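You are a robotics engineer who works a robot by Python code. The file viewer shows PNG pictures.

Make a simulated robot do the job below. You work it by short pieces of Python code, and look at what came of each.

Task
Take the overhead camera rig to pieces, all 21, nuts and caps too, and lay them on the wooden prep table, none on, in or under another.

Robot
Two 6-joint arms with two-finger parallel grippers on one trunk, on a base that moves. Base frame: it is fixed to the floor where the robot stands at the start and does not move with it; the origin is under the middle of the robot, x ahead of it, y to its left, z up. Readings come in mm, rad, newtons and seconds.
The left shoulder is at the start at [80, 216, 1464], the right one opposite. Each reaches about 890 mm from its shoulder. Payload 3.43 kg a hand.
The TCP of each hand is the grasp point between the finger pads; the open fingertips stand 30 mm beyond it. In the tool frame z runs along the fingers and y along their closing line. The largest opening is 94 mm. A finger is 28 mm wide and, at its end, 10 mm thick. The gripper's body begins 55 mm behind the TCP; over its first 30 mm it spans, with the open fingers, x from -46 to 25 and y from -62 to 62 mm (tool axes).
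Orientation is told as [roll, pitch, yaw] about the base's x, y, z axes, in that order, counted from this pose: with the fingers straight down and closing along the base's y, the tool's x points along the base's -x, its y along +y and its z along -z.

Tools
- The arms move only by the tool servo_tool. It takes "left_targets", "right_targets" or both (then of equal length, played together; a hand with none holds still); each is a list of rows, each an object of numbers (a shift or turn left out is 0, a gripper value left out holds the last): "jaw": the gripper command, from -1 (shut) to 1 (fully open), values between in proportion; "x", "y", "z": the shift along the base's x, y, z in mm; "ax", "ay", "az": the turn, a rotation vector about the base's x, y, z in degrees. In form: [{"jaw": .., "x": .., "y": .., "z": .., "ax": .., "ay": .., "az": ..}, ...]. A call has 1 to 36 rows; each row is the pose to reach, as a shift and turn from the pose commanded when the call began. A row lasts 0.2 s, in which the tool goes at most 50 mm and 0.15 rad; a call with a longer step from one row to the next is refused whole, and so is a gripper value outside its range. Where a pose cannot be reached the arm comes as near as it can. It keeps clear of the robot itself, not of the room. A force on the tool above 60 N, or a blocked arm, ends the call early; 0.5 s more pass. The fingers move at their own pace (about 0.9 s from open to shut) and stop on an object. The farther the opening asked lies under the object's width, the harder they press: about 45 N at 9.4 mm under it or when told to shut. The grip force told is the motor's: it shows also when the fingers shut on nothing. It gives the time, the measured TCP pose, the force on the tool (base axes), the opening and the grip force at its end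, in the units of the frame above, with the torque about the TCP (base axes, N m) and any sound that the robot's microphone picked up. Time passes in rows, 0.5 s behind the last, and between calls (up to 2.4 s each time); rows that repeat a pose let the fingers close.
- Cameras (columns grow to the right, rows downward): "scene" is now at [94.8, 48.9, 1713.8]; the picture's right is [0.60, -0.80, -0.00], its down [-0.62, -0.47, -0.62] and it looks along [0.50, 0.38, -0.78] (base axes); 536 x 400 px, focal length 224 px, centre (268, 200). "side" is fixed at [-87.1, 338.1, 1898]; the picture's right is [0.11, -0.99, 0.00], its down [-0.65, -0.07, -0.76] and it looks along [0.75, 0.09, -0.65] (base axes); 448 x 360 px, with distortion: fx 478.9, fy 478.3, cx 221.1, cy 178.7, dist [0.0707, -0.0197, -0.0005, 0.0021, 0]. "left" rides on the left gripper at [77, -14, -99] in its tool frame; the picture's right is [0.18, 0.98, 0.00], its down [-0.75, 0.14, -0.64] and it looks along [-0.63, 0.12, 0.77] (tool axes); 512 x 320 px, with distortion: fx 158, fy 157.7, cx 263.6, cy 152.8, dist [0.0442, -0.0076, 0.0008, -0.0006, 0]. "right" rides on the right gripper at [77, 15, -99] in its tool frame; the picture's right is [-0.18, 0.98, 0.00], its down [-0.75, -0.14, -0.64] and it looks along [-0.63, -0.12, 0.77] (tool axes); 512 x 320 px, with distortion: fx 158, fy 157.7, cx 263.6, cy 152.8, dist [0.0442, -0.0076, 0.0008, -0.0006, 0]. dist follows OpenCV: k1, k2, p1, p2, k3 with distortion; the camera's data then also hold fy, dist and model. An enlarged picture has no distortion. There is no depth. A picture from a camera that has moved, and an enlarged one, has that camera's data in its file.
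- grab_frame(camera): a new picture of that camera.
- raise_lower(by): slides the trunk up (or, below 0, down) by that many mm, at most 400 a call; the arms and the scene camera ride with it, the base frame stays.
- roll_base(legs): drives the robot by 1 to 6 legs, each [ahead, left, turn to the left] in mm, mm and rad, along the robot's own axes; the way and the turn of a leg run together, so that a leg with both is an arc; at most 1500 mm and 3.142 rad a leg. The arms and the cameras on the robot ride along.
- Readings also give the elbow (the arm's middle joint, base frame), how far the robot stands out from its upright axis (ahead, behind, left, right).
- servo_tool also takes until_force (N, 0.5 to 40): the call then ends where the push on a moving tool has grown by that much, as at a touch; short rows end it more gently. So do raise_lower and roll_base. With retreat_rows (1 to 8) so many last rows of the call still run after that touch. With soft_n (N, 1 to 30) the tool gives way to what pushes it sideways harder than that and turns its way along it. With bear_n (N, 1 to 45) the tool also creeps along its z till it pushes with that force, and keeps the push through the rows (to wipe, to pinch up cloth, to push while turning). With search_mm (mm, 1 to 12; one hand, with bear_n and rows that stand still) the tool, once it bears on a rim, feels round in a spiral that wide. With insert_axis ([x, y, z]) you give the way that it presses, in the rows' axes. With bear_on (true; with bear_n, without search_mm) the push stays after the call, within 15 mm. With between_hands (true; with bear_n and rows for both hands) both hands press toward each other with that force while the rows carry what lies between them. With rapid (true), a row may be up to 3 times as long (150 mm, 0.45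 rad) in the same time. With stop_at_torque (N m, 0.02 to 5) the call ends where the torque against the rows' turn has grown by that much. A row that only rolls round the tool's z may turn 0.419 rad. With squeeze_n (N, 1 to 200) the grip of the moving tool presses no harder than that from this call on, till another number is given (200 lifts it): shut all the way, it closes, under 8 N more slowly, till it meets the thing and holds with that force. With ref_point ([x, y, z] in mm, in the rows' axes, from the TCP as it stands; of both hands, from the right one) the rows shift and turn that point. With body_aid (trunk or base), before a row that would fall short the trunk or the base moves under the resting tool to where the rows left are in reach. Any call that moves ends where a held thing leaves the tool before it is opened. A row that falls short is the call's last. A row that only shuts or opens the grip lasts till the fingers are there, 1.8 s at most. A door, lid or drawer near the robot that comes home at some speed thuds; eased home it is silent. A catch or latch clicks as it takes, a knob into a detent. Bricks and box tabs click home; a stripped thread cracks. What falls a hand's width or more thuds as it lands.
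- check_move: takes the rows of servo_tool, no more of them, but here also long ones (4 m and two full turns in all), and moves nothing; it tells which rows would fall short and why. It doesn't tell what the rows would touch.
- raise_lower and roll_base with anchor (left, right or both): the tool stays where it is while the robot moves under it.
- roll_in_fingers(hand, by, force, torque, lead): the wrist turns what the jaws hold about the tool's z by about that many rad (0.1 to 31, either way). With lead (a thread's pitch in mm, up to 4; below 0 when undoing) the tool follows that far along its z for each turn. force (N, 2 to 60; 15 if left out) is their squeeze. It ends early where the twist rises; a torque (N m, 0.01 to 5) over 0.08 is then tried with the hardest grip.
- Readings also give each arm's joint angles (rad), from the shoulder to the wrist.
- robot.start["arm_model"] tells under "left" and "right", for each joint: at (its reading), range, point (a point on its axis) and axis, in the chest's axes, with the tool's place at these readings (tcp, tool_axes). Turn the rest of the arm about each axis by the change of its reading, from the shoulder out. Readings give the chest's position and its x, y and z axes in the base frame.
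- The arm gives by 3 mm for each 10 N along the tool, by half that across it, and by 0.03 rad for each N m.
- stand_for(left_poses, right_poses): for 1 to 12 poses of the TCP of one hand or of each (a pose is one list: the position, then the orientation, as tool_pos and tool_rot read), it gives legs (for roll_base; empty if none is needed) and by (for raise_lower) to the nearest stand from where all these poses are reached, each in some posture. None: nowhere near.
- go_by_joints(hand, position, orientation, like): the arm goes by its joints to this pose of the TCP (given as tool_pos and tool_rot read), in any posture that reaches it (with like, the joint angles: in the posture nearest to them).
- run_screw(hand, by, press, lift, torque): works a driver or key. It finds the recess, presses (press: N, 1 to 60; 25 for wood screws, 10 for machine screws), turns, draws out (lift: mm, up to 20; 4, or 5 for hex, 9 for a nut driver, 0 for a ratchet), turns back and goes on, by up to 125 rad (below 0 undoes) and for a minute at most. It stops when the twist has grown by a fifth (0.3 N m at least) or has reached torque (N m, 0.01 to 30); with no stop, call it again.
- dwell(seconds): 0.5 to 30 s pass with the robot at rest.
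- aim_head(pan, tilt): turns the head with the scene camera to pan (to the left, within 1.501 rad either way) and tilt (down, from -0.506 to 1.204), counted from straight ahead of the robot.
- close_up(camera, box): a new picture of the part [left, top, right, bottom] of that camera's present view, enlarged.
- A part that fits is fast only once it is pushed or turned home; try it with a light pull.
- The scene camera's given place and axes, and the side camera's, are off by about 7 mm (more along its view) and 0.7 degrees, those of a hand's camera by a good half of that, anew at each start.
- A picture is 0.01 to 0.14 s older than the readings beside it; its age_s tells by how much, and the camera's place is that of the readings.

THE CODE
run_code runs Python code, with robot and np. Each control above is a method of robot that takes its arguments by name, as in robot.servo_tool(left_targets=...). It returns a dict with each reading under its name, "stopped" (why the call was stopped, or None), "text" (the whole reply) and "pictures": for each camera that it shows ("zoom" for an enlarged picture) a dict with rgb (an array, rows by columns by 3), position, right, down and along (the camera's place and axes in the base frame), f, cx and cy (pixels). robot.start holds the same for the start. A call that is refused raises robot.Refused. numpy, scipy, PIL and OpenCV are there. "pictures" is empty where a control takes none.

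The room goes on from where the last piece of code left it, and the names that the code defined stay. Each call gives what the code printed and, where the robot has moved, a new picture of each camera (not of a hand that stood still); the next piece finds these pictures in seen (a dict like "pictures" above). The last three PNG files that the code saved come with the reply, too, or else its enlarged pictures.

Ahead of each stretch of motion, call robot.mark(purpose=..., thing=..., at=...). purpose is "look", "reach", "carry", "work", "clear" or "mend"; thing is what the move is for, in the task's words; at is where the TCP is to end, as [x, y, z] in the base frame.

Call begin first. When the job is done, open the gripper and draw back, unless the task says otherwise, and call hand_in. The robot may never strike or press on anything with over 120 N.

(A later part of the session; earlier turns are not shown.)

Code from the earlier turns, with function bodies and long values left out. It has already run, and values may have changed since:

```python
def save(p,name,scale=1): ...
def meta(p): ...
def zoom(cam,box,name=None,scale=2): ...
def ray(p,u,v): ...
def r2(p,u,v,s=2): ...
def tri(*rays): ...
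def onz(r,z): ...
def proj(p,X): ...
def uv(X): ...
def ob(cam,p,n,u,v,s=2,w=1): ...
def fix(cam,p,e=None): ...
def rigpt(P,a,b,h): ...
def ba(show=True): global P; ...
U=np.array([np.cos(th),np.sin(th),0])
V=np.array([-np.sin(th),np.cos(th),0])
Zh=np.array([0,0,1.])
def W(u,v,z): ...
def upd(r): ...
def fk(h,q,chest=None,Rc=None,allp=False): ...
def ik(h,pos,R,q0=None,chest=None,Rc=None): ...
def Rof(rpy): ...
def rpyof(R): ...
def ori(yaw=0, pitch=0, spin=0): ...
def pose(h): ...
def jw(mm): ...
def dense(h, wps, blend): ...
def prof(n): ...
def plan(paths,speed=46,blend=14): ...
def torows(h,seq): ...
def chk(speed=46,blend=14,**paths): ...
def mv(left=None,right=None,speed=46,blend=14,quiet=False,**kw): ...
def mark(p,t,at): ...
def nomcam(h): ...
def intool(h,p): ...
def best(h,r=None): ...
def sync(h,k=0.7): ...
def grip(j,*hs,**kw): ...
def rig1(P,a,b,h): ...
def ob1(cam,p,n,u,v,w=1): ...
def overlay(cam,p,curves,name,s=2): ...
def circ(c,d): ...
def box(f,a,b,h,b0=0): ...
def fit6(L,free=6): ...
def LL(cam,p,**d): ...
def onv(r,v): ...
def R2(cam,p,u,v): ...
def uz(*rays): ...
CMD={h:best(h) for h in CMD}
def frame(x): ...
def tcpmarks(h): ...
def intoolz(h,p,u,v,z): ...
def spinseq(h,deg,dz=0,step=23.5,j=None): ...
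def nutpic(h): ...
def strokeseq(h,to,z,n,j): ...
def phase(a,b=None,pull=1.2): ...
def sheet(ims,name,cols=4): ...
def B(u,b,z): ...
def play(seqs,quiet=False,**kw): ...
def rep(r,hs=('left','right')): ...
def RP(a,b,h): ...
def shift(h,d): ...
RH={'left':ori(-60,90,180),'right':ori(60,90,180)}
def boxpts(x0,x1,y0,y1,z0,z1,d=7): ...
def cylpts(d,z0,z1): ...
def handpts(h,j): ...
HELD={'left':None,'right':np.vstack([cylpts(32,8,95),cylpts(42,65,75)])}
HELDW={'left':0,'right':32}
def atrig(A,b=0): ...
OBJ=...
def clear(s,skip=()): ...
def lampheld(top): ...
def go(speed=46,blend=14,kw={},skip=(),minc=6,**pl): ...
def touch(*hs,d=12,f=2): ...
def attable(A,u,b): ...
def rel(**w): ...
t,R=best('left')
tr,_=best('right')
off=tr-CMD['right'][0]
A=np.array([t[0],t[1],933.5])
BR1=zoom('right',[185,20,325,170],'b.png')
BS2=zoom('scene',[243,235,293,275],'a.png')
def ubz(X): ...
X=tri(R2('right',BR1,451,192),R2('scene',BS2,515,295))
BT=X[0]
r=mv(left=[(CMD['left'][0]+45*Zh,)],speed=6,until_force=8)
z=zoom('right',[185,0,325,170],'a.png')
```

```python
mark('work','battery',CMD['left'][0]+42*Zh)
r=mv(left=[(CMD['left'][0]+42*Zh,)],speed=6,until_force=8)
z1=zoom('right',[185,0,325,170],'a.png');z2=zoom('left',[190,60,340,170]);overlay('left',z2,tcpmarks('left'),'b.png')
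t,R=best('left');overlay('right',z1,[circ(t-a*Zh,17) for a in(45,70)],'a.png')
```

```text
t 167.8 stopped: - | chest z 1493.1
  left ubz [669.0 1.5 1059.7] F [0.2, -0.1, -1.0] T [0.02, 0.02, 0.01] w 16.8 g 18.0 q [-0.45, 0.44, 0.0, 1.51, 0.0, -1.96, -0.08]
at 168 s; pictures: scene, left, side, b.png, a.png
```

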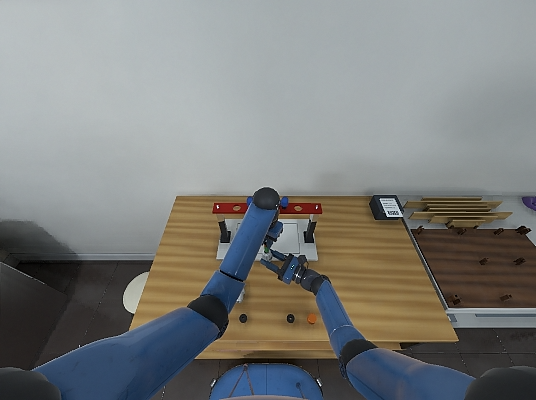

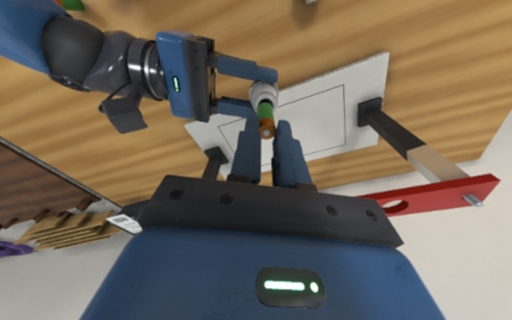

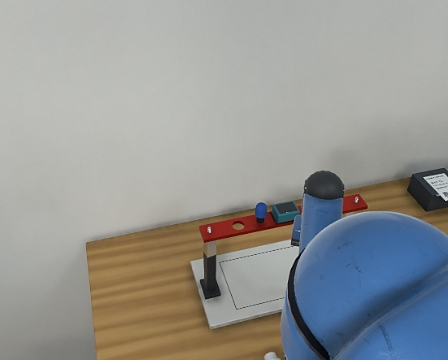

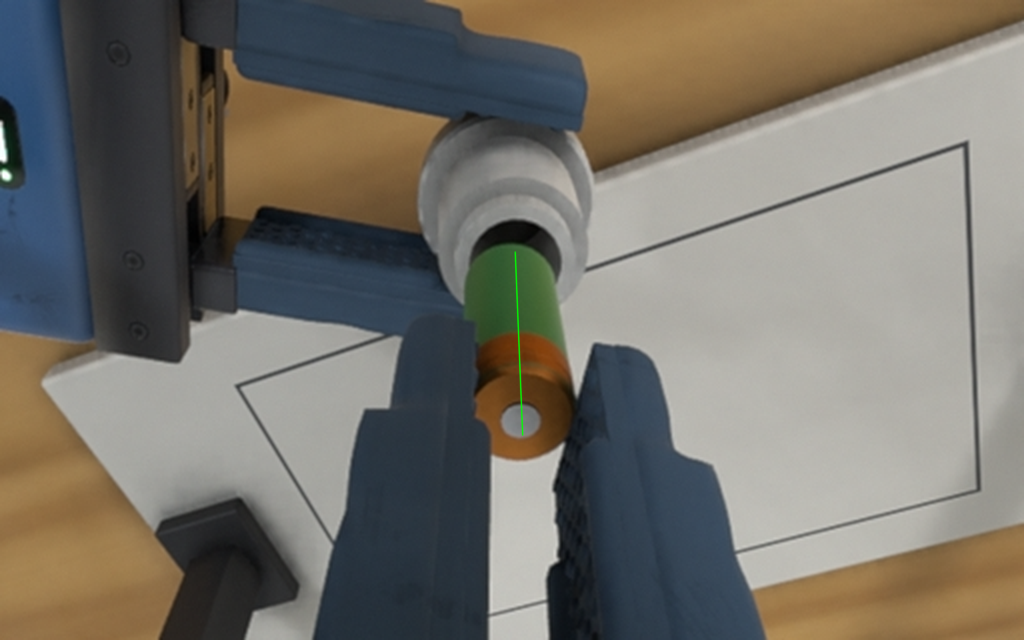

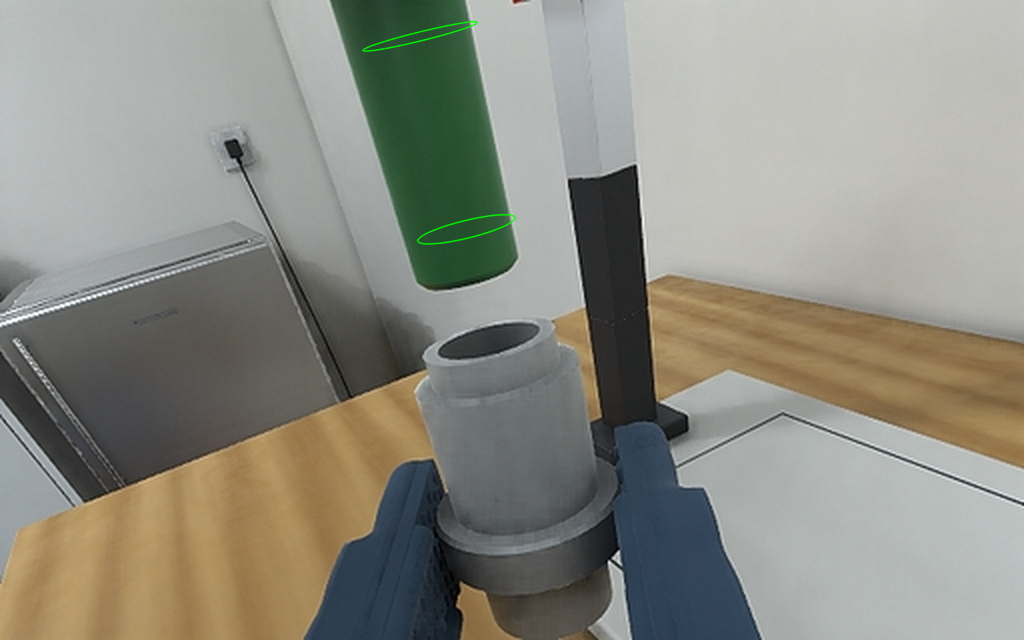

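```python
HELD['left']=cylpts(17,22,75);HELDW['left']=17;HELD['right']=lampheld(40)
mark('carry','battery and lamp body',B(480,255,874))
r=go(left=[(B(642,70,1052),ori(0,0,-15)),(B(480,255,925),ori(0,0,60)),(B(480,255,880),)],
     right=[(B(600,-80,925),ori(45,50,-115)),(B(575,-130,885),ori(0,0,0)),(B(575,-130,844),)])
r=touch('left');r=touch('right')
z=zoom('left',[190,60,340,170],'a.png');z=zoom('right',[180,60,350,190],'b.png');E6=zoom('scene',[205,175,331,269],'c.png')
```

```text
clearances 23 {'left': (47, 22, 'capL'), 'left table': (1, 22), 'right': (45, 0, 'batR'), 'right table': (2, 22), 'hands': (10, 0)}
t 172.9 stopped: - | chest z 1493.1
  left ubz [481.5 255.7 880.5] F [-0.6, 0.1, -0.5] T [-0.03, 0.02, 0.0] w 16.8 g 16.9 q [0.15, -0.25, 0.0, 1.79, 0.01, -1.54, 0.88]
  right ubz [576.4 -130.4 842.7] F [0.0, 0.0, -0.4] T [0.01, -0.01, 0.0] w 40.2 g 38.0 q [-0.23, 0.04, 0.0, 1.37, 0.0, -1.42, 0.24]
t 174.7 stopped: stopped in row 7 (left hand): the force on the tool changed by as much as was asked; the commanded pose now lies on the row's line, as far along as th | chest z 1493.1
  left ubz [483.0 255.7 872.5] F [0.2, 0.1, 1.0] T [-0.03, 0.02, -0.01] w 16.8 g 16.6 q [0.15, -0.25, 0.0, 1.76, 0.01, -1.52, 0.88]
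t 176.2 stopped: stopped in row 5 (right hand): the force on the tool changed by as much as was asked; the commanded pose now lies on the row's line, as far along as t | chest z 1493.1
  right ubz [577.3 -130.5 838.6] F [-0.5, -0.3, 1.0] T [0.02, 0.04, -0.02] w 40.2 g 37.9 q [-0.23, 0.05, 0.0, 1.35, 0.0, -1.4, 0.24]
at 176 s; pictures: scene, right, left, side, a.png, b.png, c.png
```

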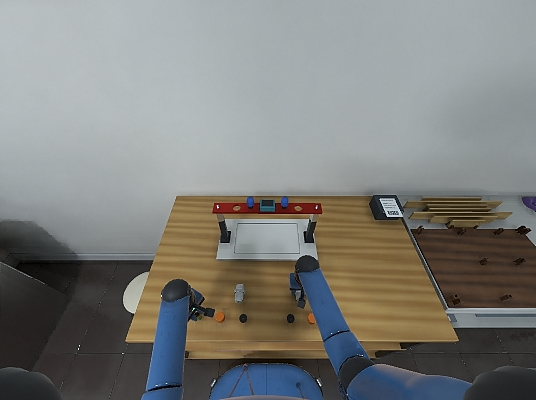

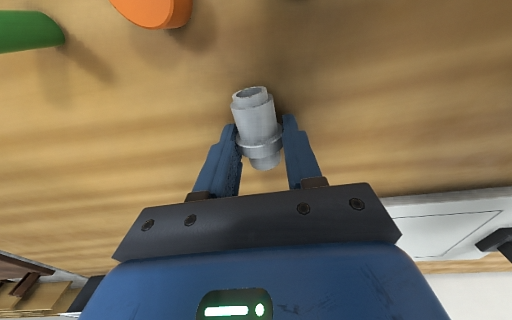

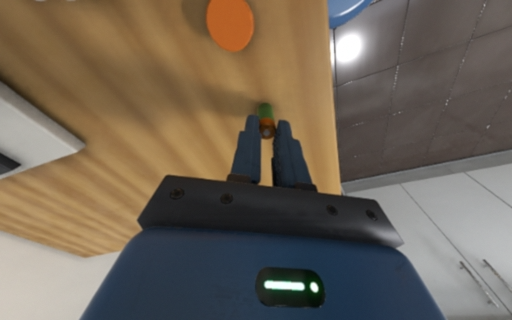

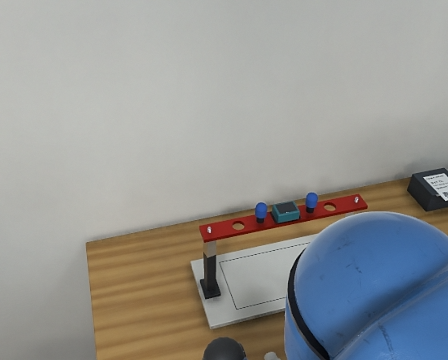

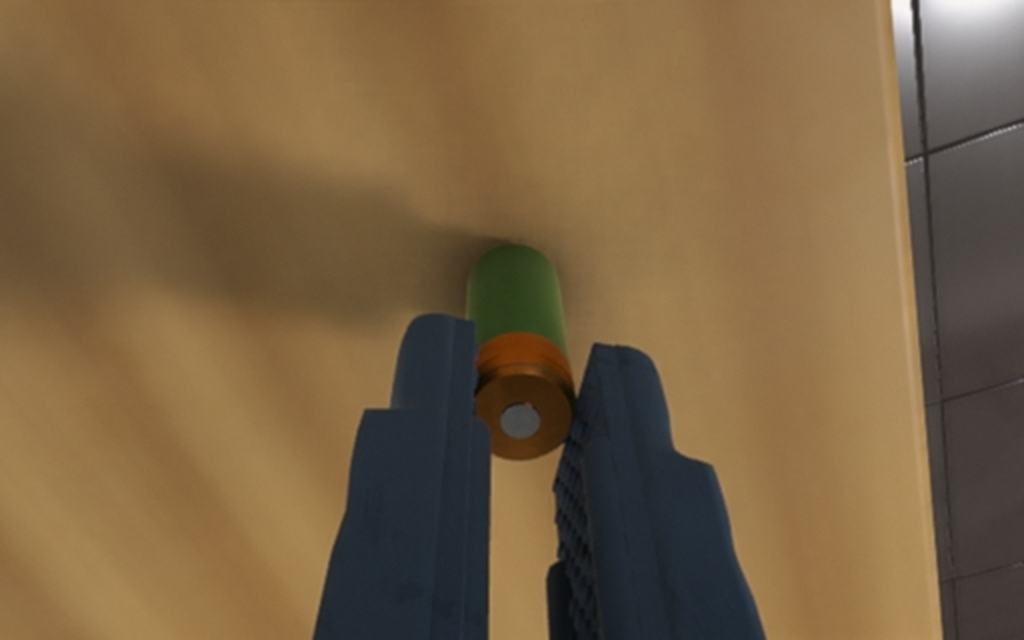

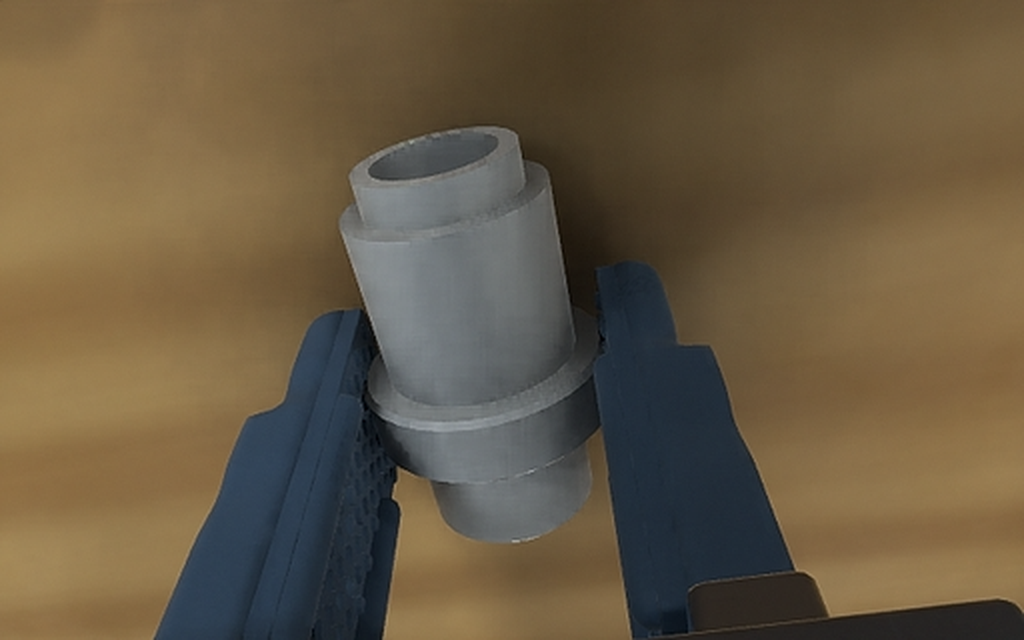

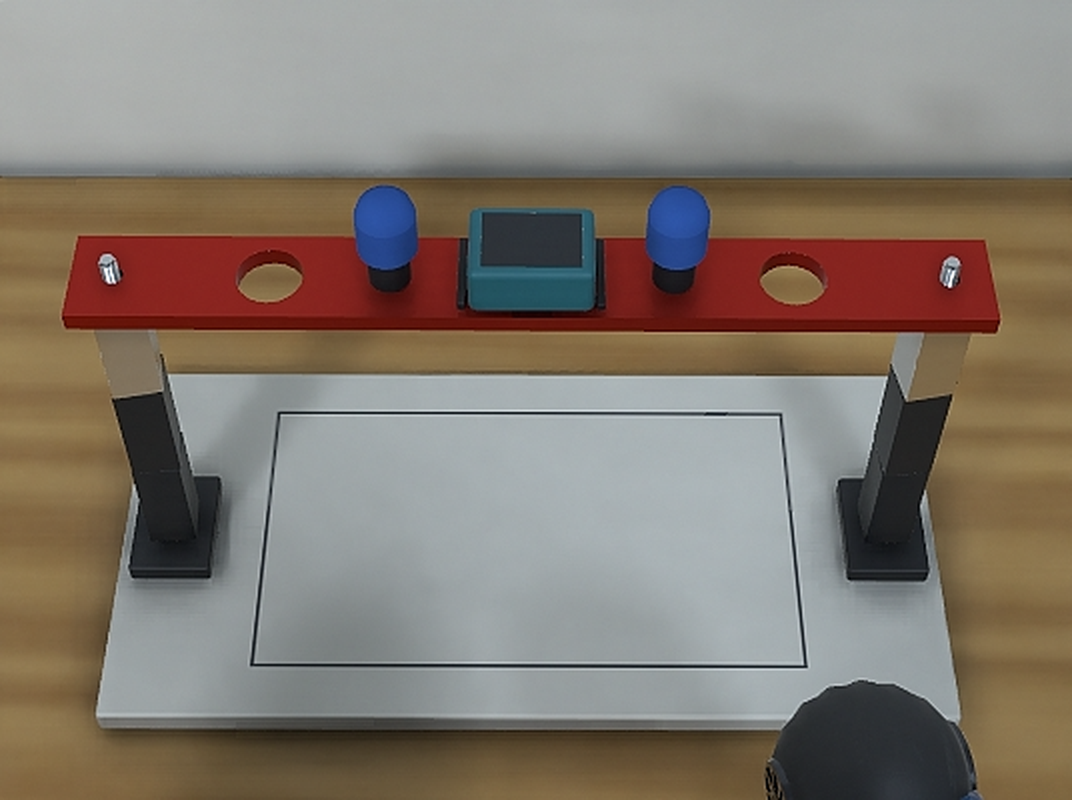

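```python
mark('clear','battery and lamp body',CMD['left'][0]+45*Zh)
rel(left=34,right=51)
MR=B(822.5,-67,805);ML=B(823.8,65,805)
mark('reach','blue microphone cap',MR+297*Zh)
r=go(right=[(CMD['right'][0]+55*Zh,),(B(740,-75,1140),ori(0,16,75),jw(46)),(MR+342*Zh,ori(0,0,90))],left=[(CMD['left'][0]+50*Zh,)])
OBJ['batL']=attable(cylpts(17,0,49),483,256);OBJ['bodyR']=attable(boxpts(-42,25,-21,21,0,42),577,-130)
z=zoom('right',[180,70,350,190]);overlay('right',z,tcpmarks('right')+[circ(MR+285*Zh,28),circ(MR+264*Zh,28)],'a.png')
z=zoom('scene',[175,250,365,350],'b.png')
```

```text
clearances 16 {'right': (14, 13, 'micR'), 'right table': (18, 0), 'left': (42, 0, 'capL'), 'left table': (40, 0), 'hands': (234, 0)}
t 180.7 stopped: - | chest z 1493.1
  right ubz [824.2 -66.3 1148.2] F [0.1, -0.0, -0.6] T [-0.01, 0.02, 0.0] w 45.3 g 0.0 q [-0.24, 0.88, 0.0, 1.0, -0.0, -1.89, -1.32]
  left ubz [482.8 254.2 922.1] F [0.2, -0.5, -0.4] T [-0.02, 0.01, 0.0] w 34.0 g 0.1 q [0.15, -0.26, 0.0, 1.92, 0.01, -1.67, 0.89]
at 181 s; pictures: scene, right, left, side, a.png, b.png
```

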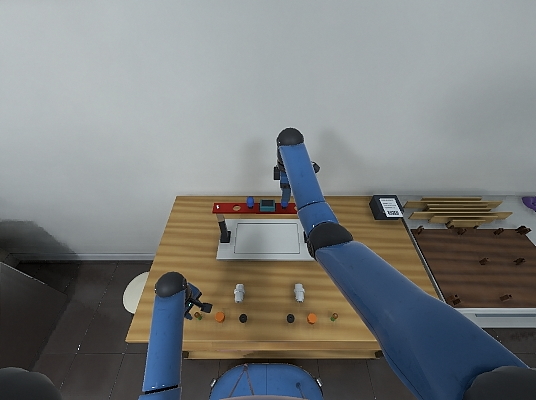

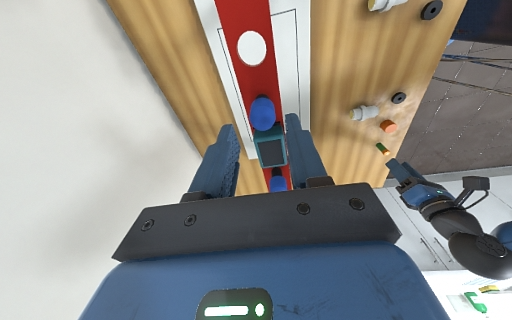

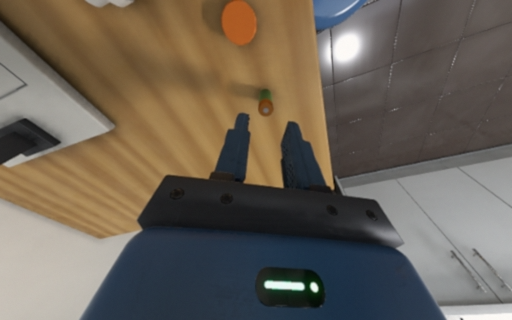

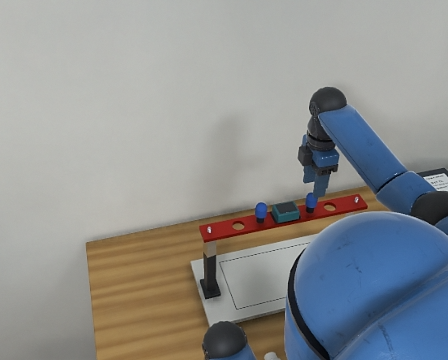

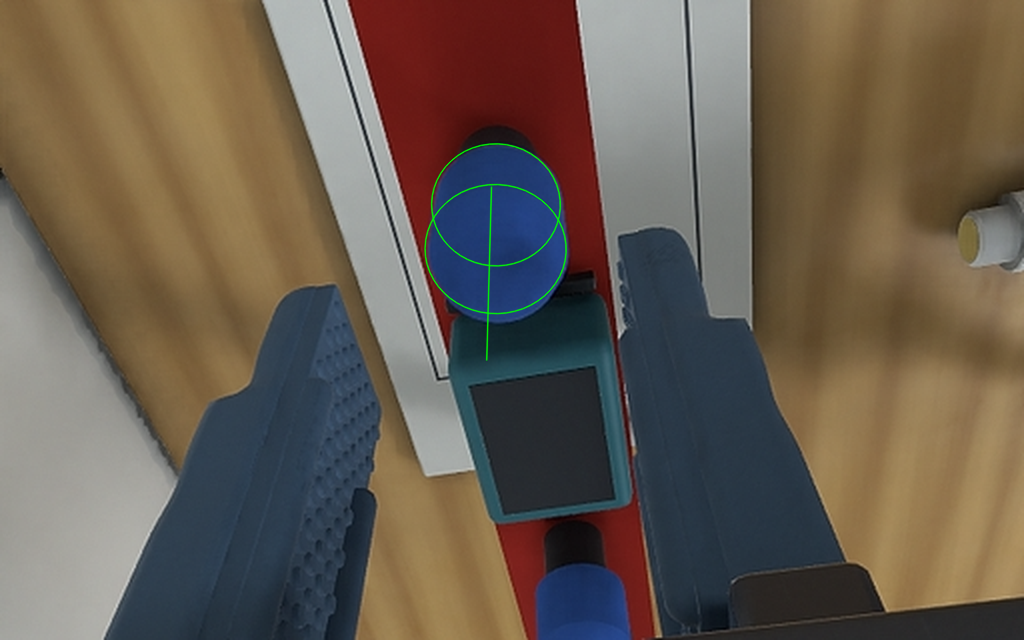

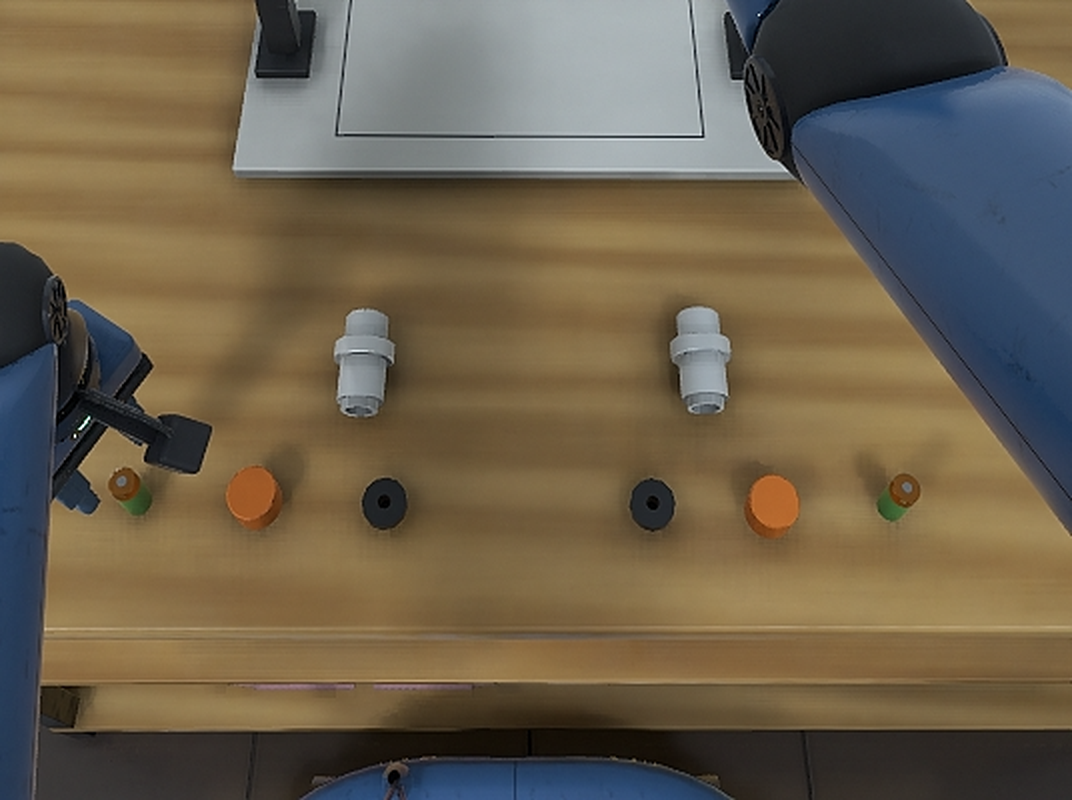

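```python
shift('right',-1.3*U)
r=go(speed=22,right=[(MR+297.5*Zh,)],skip=['micR'],kw=dict(quiet=True))
r=grip(-1,'right',squeeze_n=25)
mark('work','blue microphone cap',CMD['right'][0]+24*Zh)
r=mv(right=[(CMD['right'][0]+12*Zh,)],speed=5,until_force=5)
z=zoom('scene',[250,180,320,230],'a.png');z=zoom('right',[180,60,350,180],'b.png');z=zoom('side',[285,165,345,215],'c.png')
```

```text
clearances 4 {'right': (24, 3, 'camera'), 'right table': (268, 3), 'hands': (353, 1)}
t 183.4 stopped: - | chest z 1493.1
  right ubz [824.0 -66.3 1100.9] F [0.4, -0.7, -0.2] T [0.03, 0.01, -0.02] w 27.3 g 22.3 q [-0.24, 0.85, 0.0, 0.92, -0.0, -1.77, -1.32]
  >> ['left_mean force: [-0.21, 0.14, 0.13]', 'right_mean force: [0.07, 0.04, -0.14]']
t 184.8 stopped: - | chest z 1493.1
  right ubz [821.7 -66.9 1114.3] F [0.5, -0.0, -0.3] T [-0.02, -0.01, 0.01] w 27.3 g 21.8 q [-0.24, 0.85, 0.0, 0.95, -0.0, -1.81, -1.32]
at 185 s; pictures: scene, right, side, a.png, b.png, c.png
```

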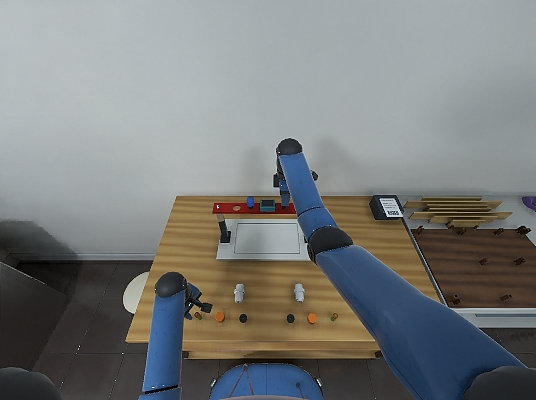

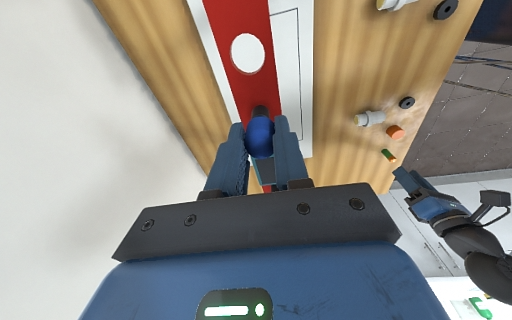

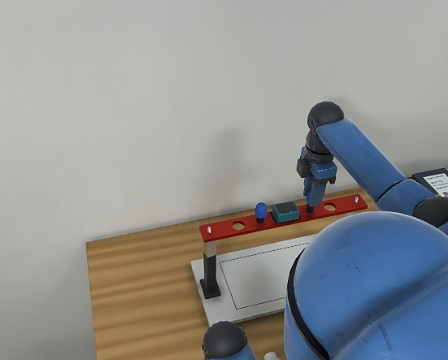

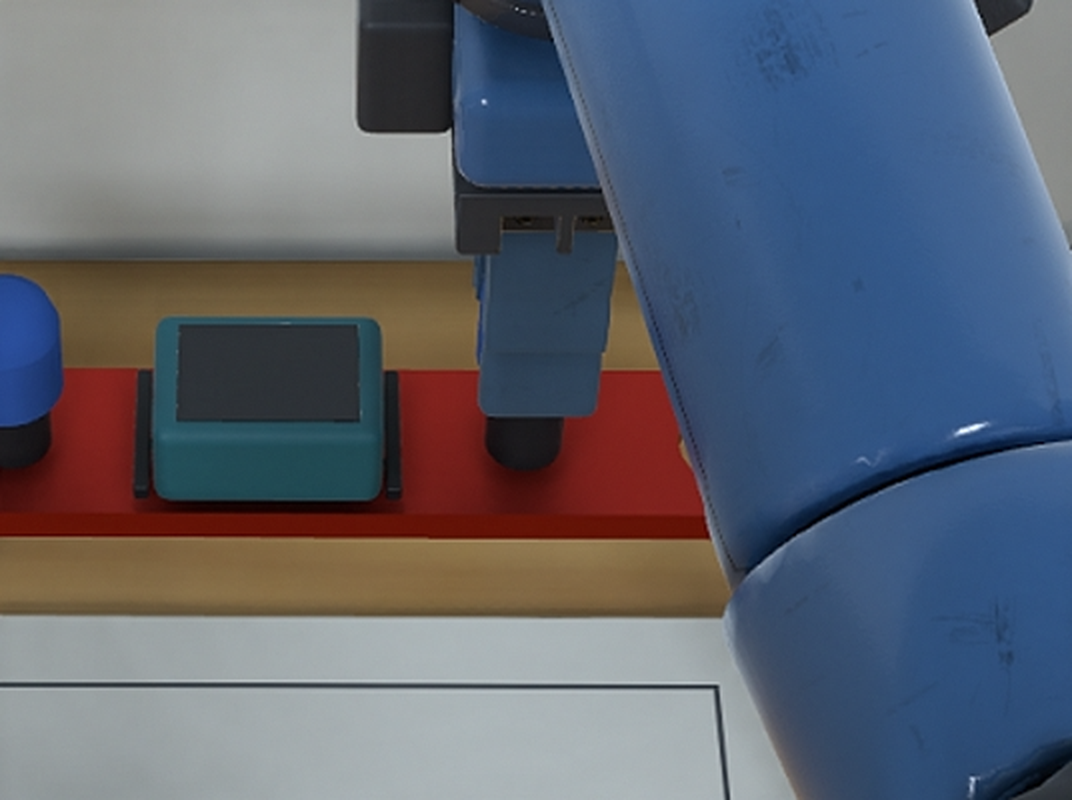

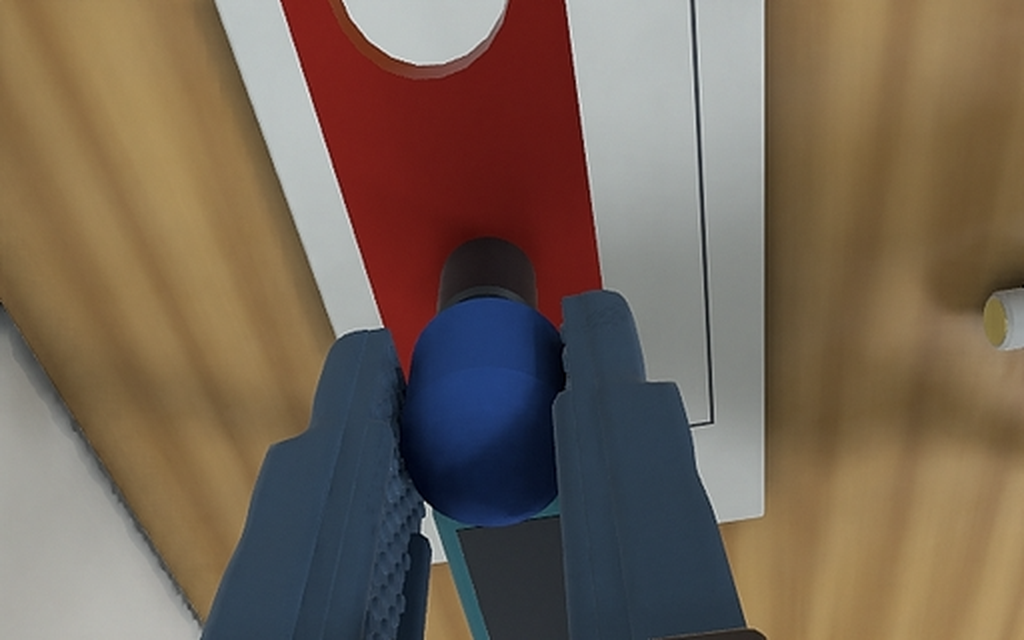

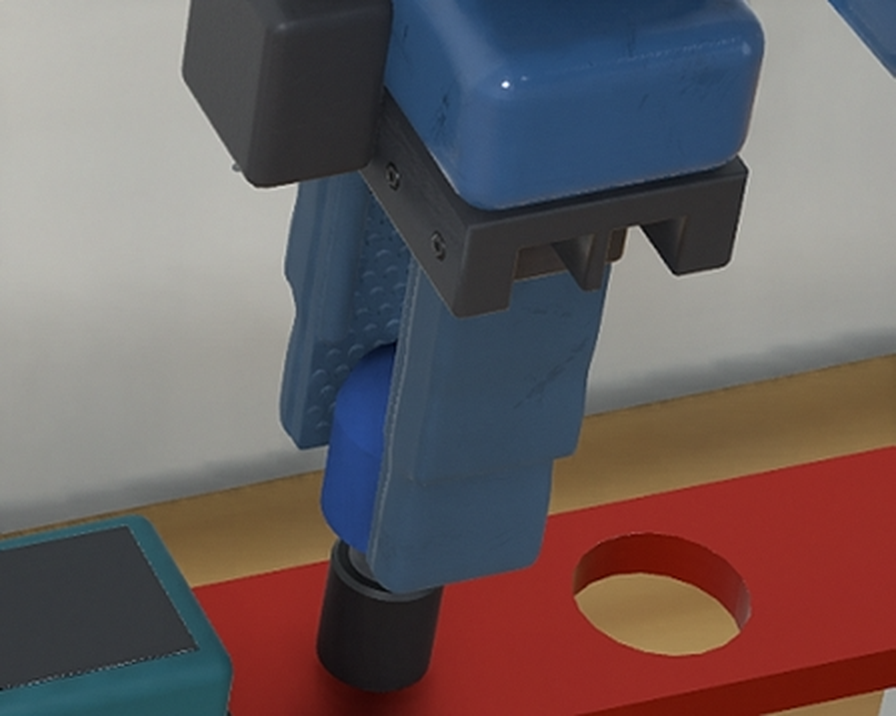

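```python
HELD['right']=cylpts(28,0,33);HELDW['right']=28;OBJ['micR']=atrig(cylpts(20,240,285),-67)
mark('carry','blue microphone cap',B(485,-330,835))
r=mv(right=[(CMD['right'][0]+22*Zh,)],speed=12,quiet=True)
SM=zoom('side',[285,165,345,215],'c.png')
r=go(right=[(CMD['right'][0]+8*Zh-10*U,),(B(740,-125,1125),ori(0,14,78)),(B(485,-330,890),ori(0,0,30)),(B(485,-330,839),)],
     left=[(B(740,90,1140),ori(0,16,85),jw(46)),(ML+342*Zh,ori(0,0,90))])
r=touch('right')
z=zoom('left',[180,70,350,190]);overlay('left',z,tcpmarks('left')+[circ(ML+285*Zh,28),circ(ML+264*Zh,28)],'a.png')
EM=zoom('scene',[262,185,307,219],'b.png')
```

```text
clearances 14 {'right': (18, 0, 'micR'), 'right table': (2, 13), 'left': (14, 11, 'micL'), 'left table': (95, 0), 'hands': (194, 5)}
t 189.2 stopped: - | chest z 1493.1
  right ubz [486.7 -329.8 839.9] F [0.1, 0.2, 0.3] T [0.01, 0.03, 0.03] w 27.3 g 21.9 q [0.42, -0.17, 0.0, 1.58, -0.0, -1.42, -0.94]
  left ubz [827.3 66.5 1148.2] F [0.2, 0.2, 0.3] T [-0.03, 0.0, 0.0] w 45.8 g 0.0 q [-0.25, 0.89, 0.0, 0.97, 0.0, -1.87, 1.81]
t 190.8 stopped: stopped in row 6 (right hand): the force on the tool changed by as much as was asked; the commanded pose now lies on the row's line, as far along as t | chest z 1493.1
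  right ubz [485.5 -329.8 834.4] F [-1.3, 0.6, 0.5] T [-0.02, -0.02, 0.04] w 27.3 g 22.1 q [0.42, -0.16, 0.0, 1.56, -0.0, -1.4, -0.94]
at 191 s; pictures: scene, right, left, side, c.png, a.png, b.png
```

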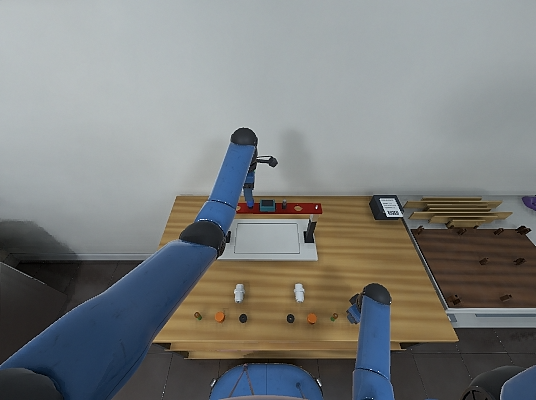

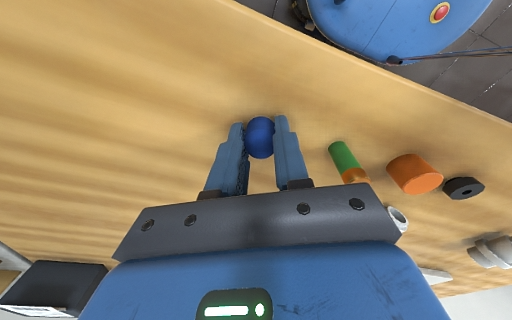

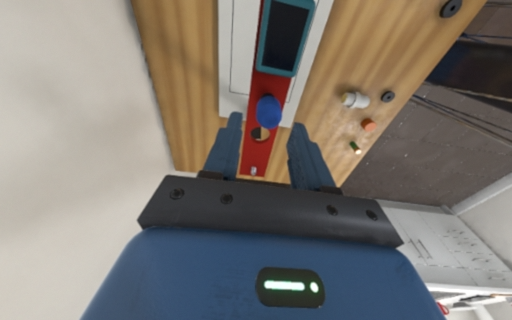

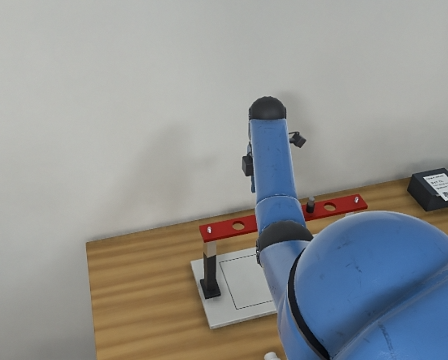

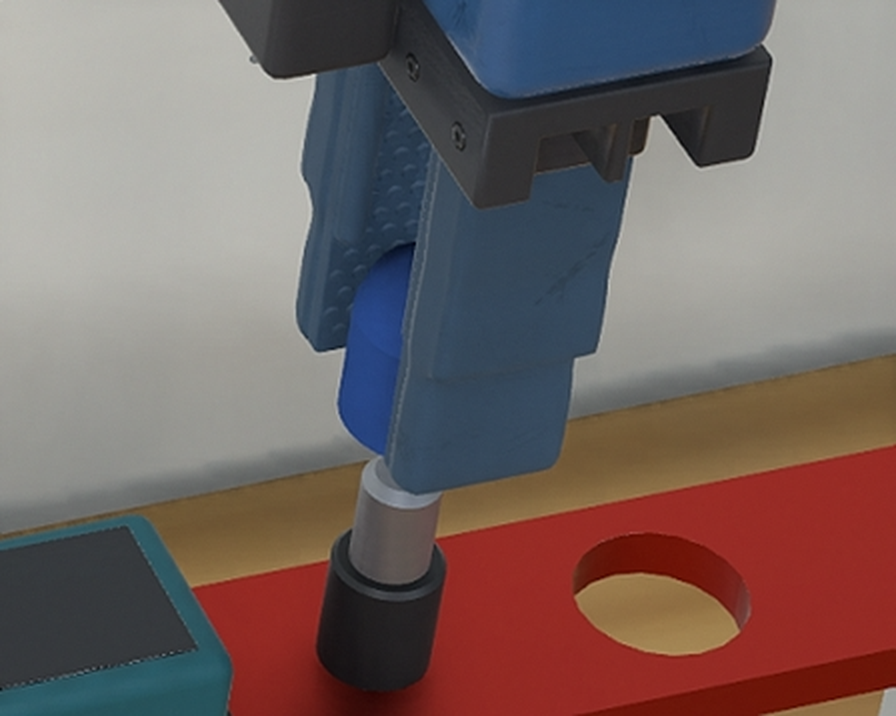

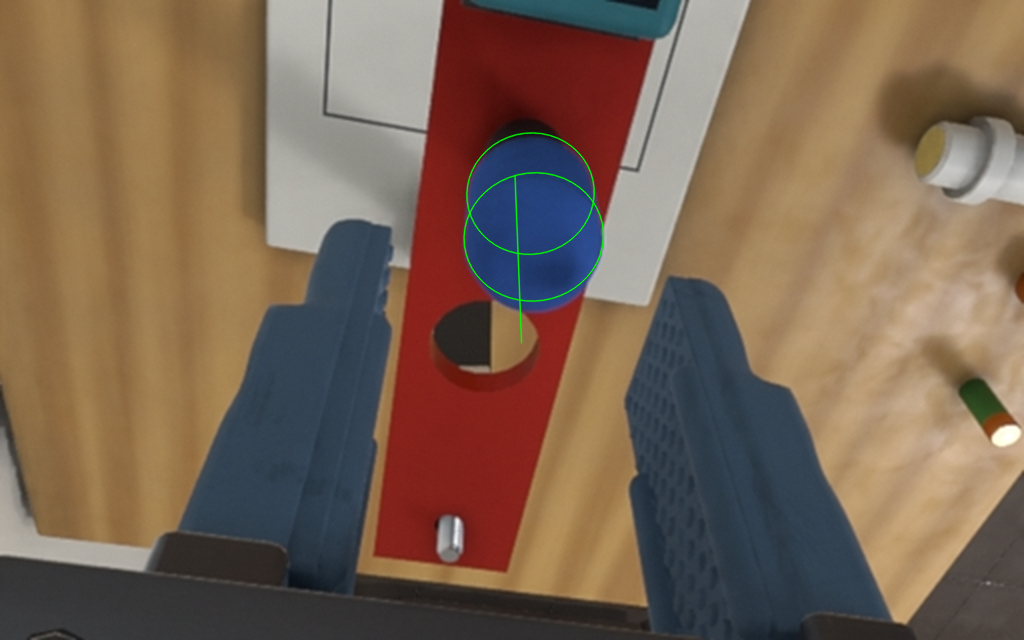

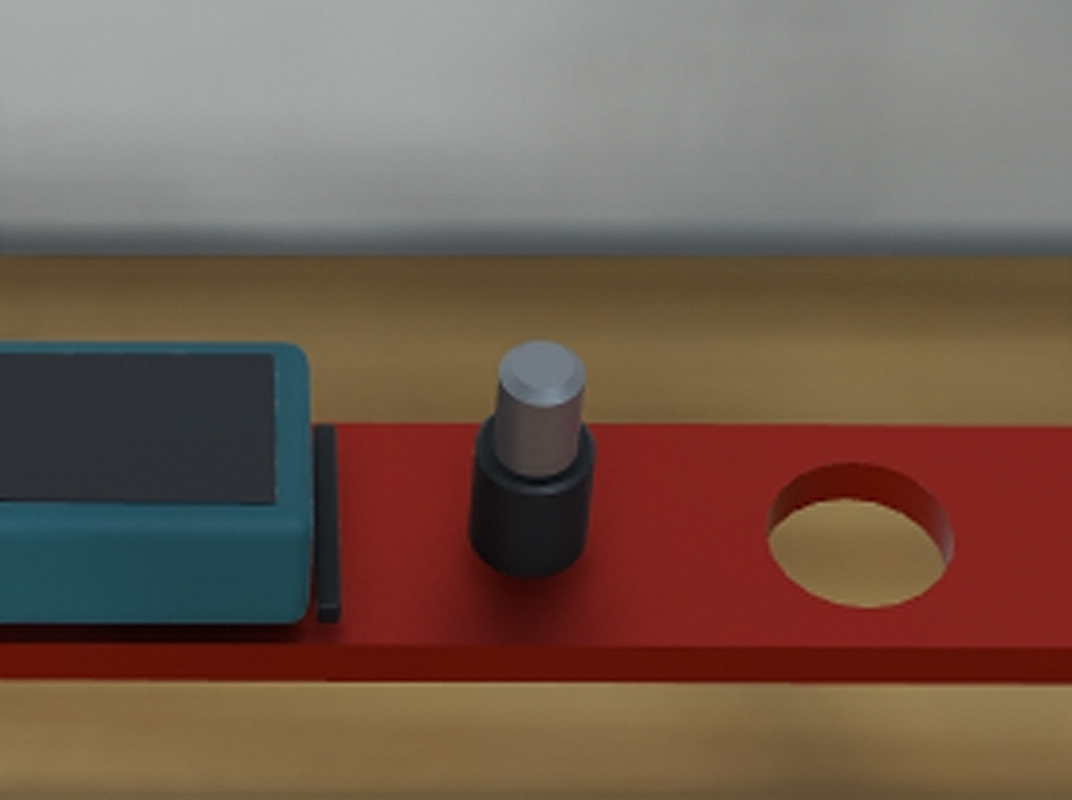

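```python
def rel(**w):
    r=play({h:[(*CMD[h],jw(x))] for h,x in w.items()},quiet=True)
    for h in w: HELD[h]=None;HELDW[h]=0
    if 'heard' in r: print('heard',r['heard'])
    return r
mark('clear','blue microphone cap',CMD['right'][0]+50*Zh)
rel(right=42)
shift('left',-2.8*U-1*V)
mark('reach','blue microphone cap',ML+298*Zh)
r=go(speed=22,left=[(ML+298*Zh,)],right=[(CMD['right'][0]+60*Zh,)],skip=['micL'],kw=dict(quiet=True))
OBJ['foamR']=attable(cylpts(28,0,34),486,-330)
r=grip(-1,'left',squeeze_n=25)
mark('carry','blue microphone cap',B(485,340,835))
r=mv(left=[(CMD['left'][0]+30*Zh,)],speed=6,until_force=5)
z=zoom('left',[180,60,350,180],'a.png');z=zoom('scene',[225,180,295,230],'b.png')
```

```text
clearances 5 {'left': (22, 3, 'camera'), 'left table': (269, 4), 'right': (32, 0, 'batR'), 'right table': (6, 0), 'hands': (389, 4)}
t 194.5 stopped: - | chest z 1493.1
  left ubz [823.4 64.3 1104.0] F [-0.7, -0.9, -0.3] T [-0.03, 0.04, 0.0] w 26.9 g 21.9 q [-0.25, 0.86, 0.0, 0.9, 0.0, -1.76, 1.81]
  >> ['left_mean force: [-0.4, 0.2, 0.09]', 'right_mean force: [0.04, -0.02, 0.14]']
t 196.4 stopped: - | chest z 1493.1
  left ubz [823.9 63.8 1133.2] F [-0.3, 0.5, -0.2] T [-0.02, -0.03, -0.01] w 26.9 g 21.9 q [-0.25, 0.88, 0.0, 0.96, 0.0, -1.84, 1.81]
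at 196 s; pictures: scene, right, left, side, a.png, b.png
```

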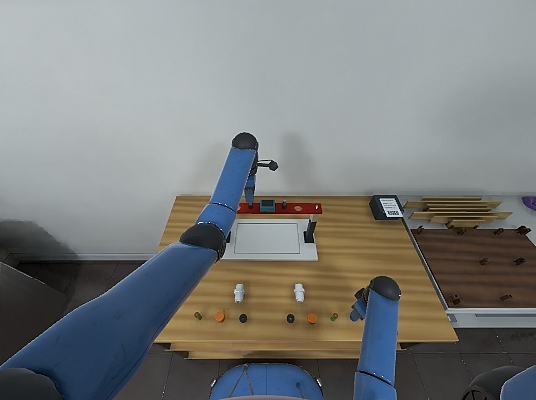

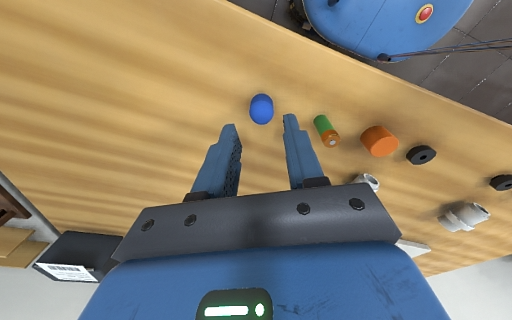

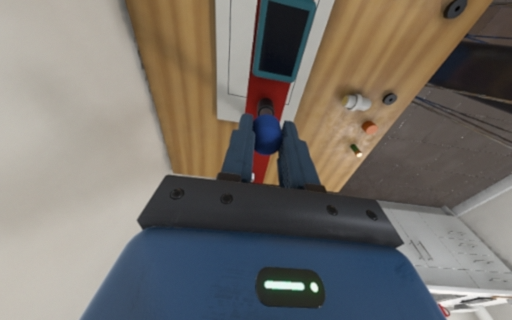

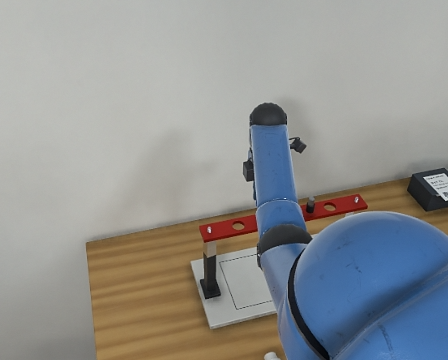

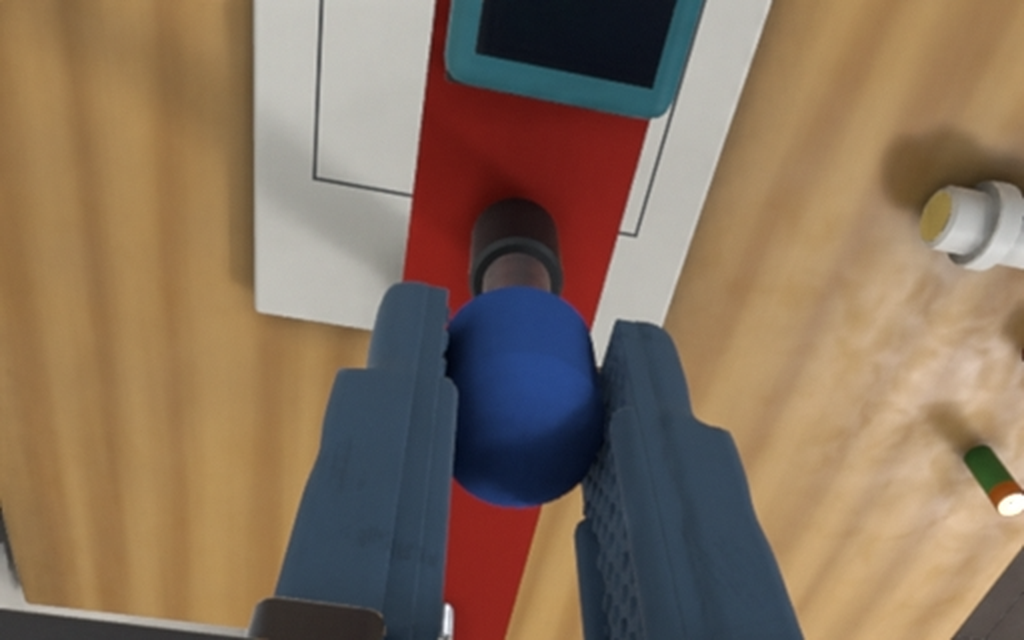

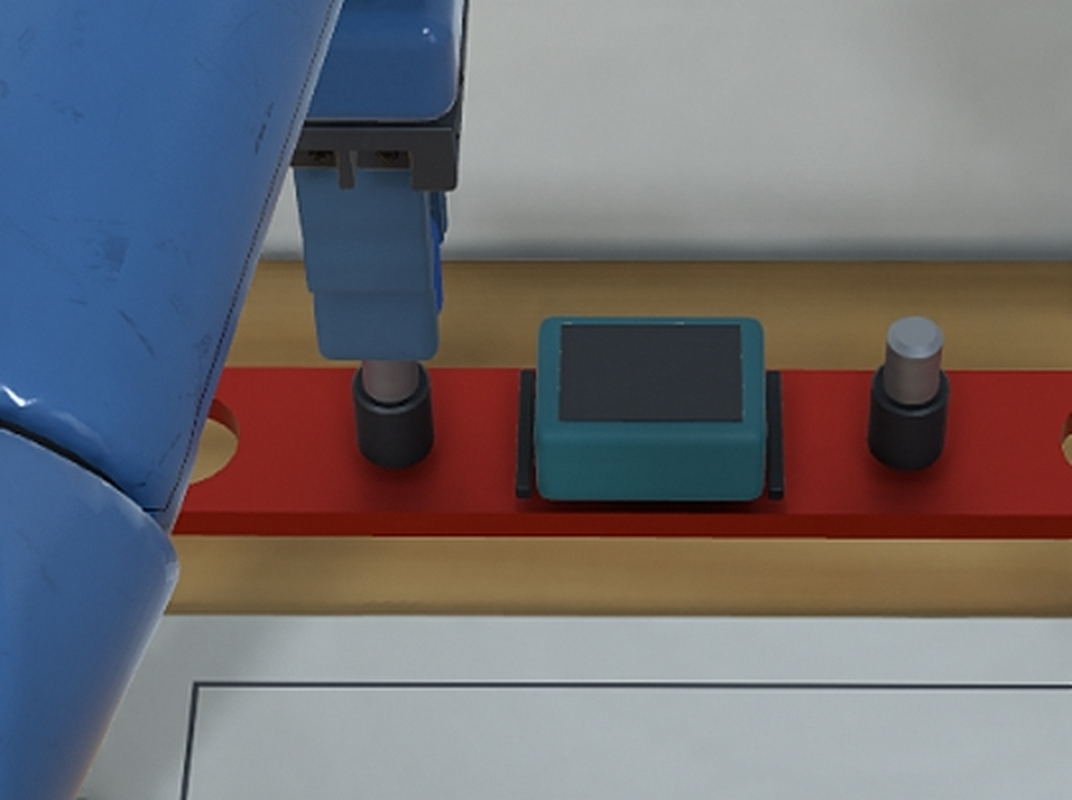

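```python
HELD['left']=cylpts(28,0,35);HELDW['left']=28;OBJ['micL']=atrig(cylpts(20,240,285),65)
RC=ori(0,75,0);CC=B(823,-1,805+263)
pl=dict(left=[(CMD['left'][0]+14*Zh-6*U,),(B(740,135,1125),ori(0,14,72)),(B(485,340,890),ori(0,0,0)),(B(485,340,841),)],
     right=[(B(600,-240,1010),ori(0,35,15),jw(60)),(CC-85*RC[:,2],RC,jw(72))])
s=plan(pl);q=None
for p,R,j in s['right'][::2]+s['right'][-1:]+[(CC-20*RC[:,2],RC,0)]:
    q,e=ik('right',p,R,q);print(q,e)
r=go(**pl);r=touch('left')
z=zoom('right',[160,80,370,215]);overlay('right',z,tcpmarks('right')+[np.array([B(823+a*20,-1+b*28.5,805+h) for a,b,h in((-1,1,240),(-1,-1,240),(-1,-1,268),(-1,1,268),(-1,1,240))])],'a.png')
z=zoom('scene',[225,180,310,245],'b.png')
```

```text
[ 0.41 -0.21  0.    1.81  0.02 -1.58 -0.92] 0.0
[ 0.32 -0.24  0.    1.95  0.09 -1.49 -0.74] 0.0
[ 0.21 -0.27  0.    2.05  0.11 -1.34 -0.54] 0.0
[ 0.04 -0.26  0.    2.09  0.03 -1.17 -0.29] 0.0
[-0.18 -0.23  0.    2.04 -0.15 -0.98  0.03] 0.0
[-0.38 -0.14  0.    1.93 -0.42 -0.84  0.39] 0.0
[-0.53 -0.01  0.    1.76 -0.77 -0.74  0.79] 0.0
[-0.59  0.07  0.    1.64 -0.97 -0.72  1.01] 0.0
[-0.59  0.07  0.    1.64 -0.97 -0.72  1.01] 0.0
[-0.51  0.22  0.    1.4  -1.01 -0.6   1.07] 0.0
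clearances 15 {'left': (17, 0, 'micL'), 'left table': (2, 14), 'right': (33, 0, 'foamR'), 'right table': (66, 0), 'hands': (237, 14)}
t 200.1 stopped: - | chest z 1493.1
  left ubz [482.9 340.9 840.6] F [0.3, 0.3, -0.8] T [-0.03, 0.0, -0.01] w 26.9 g 22.3 q [0.44, -0.16, 0.0, 1.57, -0.0, -1.43, -0.45]
  right ubz [740.3 -1.8 1090.4] F [0.3, -0.3, 0.5] T [-0.01, -0.02, -0.01] w 72.6 g 0.1 q [-0.58, 0.07, 0.0, 1.65, -0.95, -0.71, 0.99]
t 201.7 stopped: stopped in row 6 (left hand): the force on the tool changed by as much as was asked; the commanded pose now lies on the row's line, as far along as th | chest z 1493.1
  left ubz [484.4 340.4 834.5] F [-0.7, -0.7, 0.9] T [-0.01, 0.03, 0.01] w 26.9 g 22.0 q [0.44, -0.15, 0.0, 1.55, -0.0, -1.41, -0.45]
at 202 s; pictures: scene, right, left, side, a.png, b.png
```

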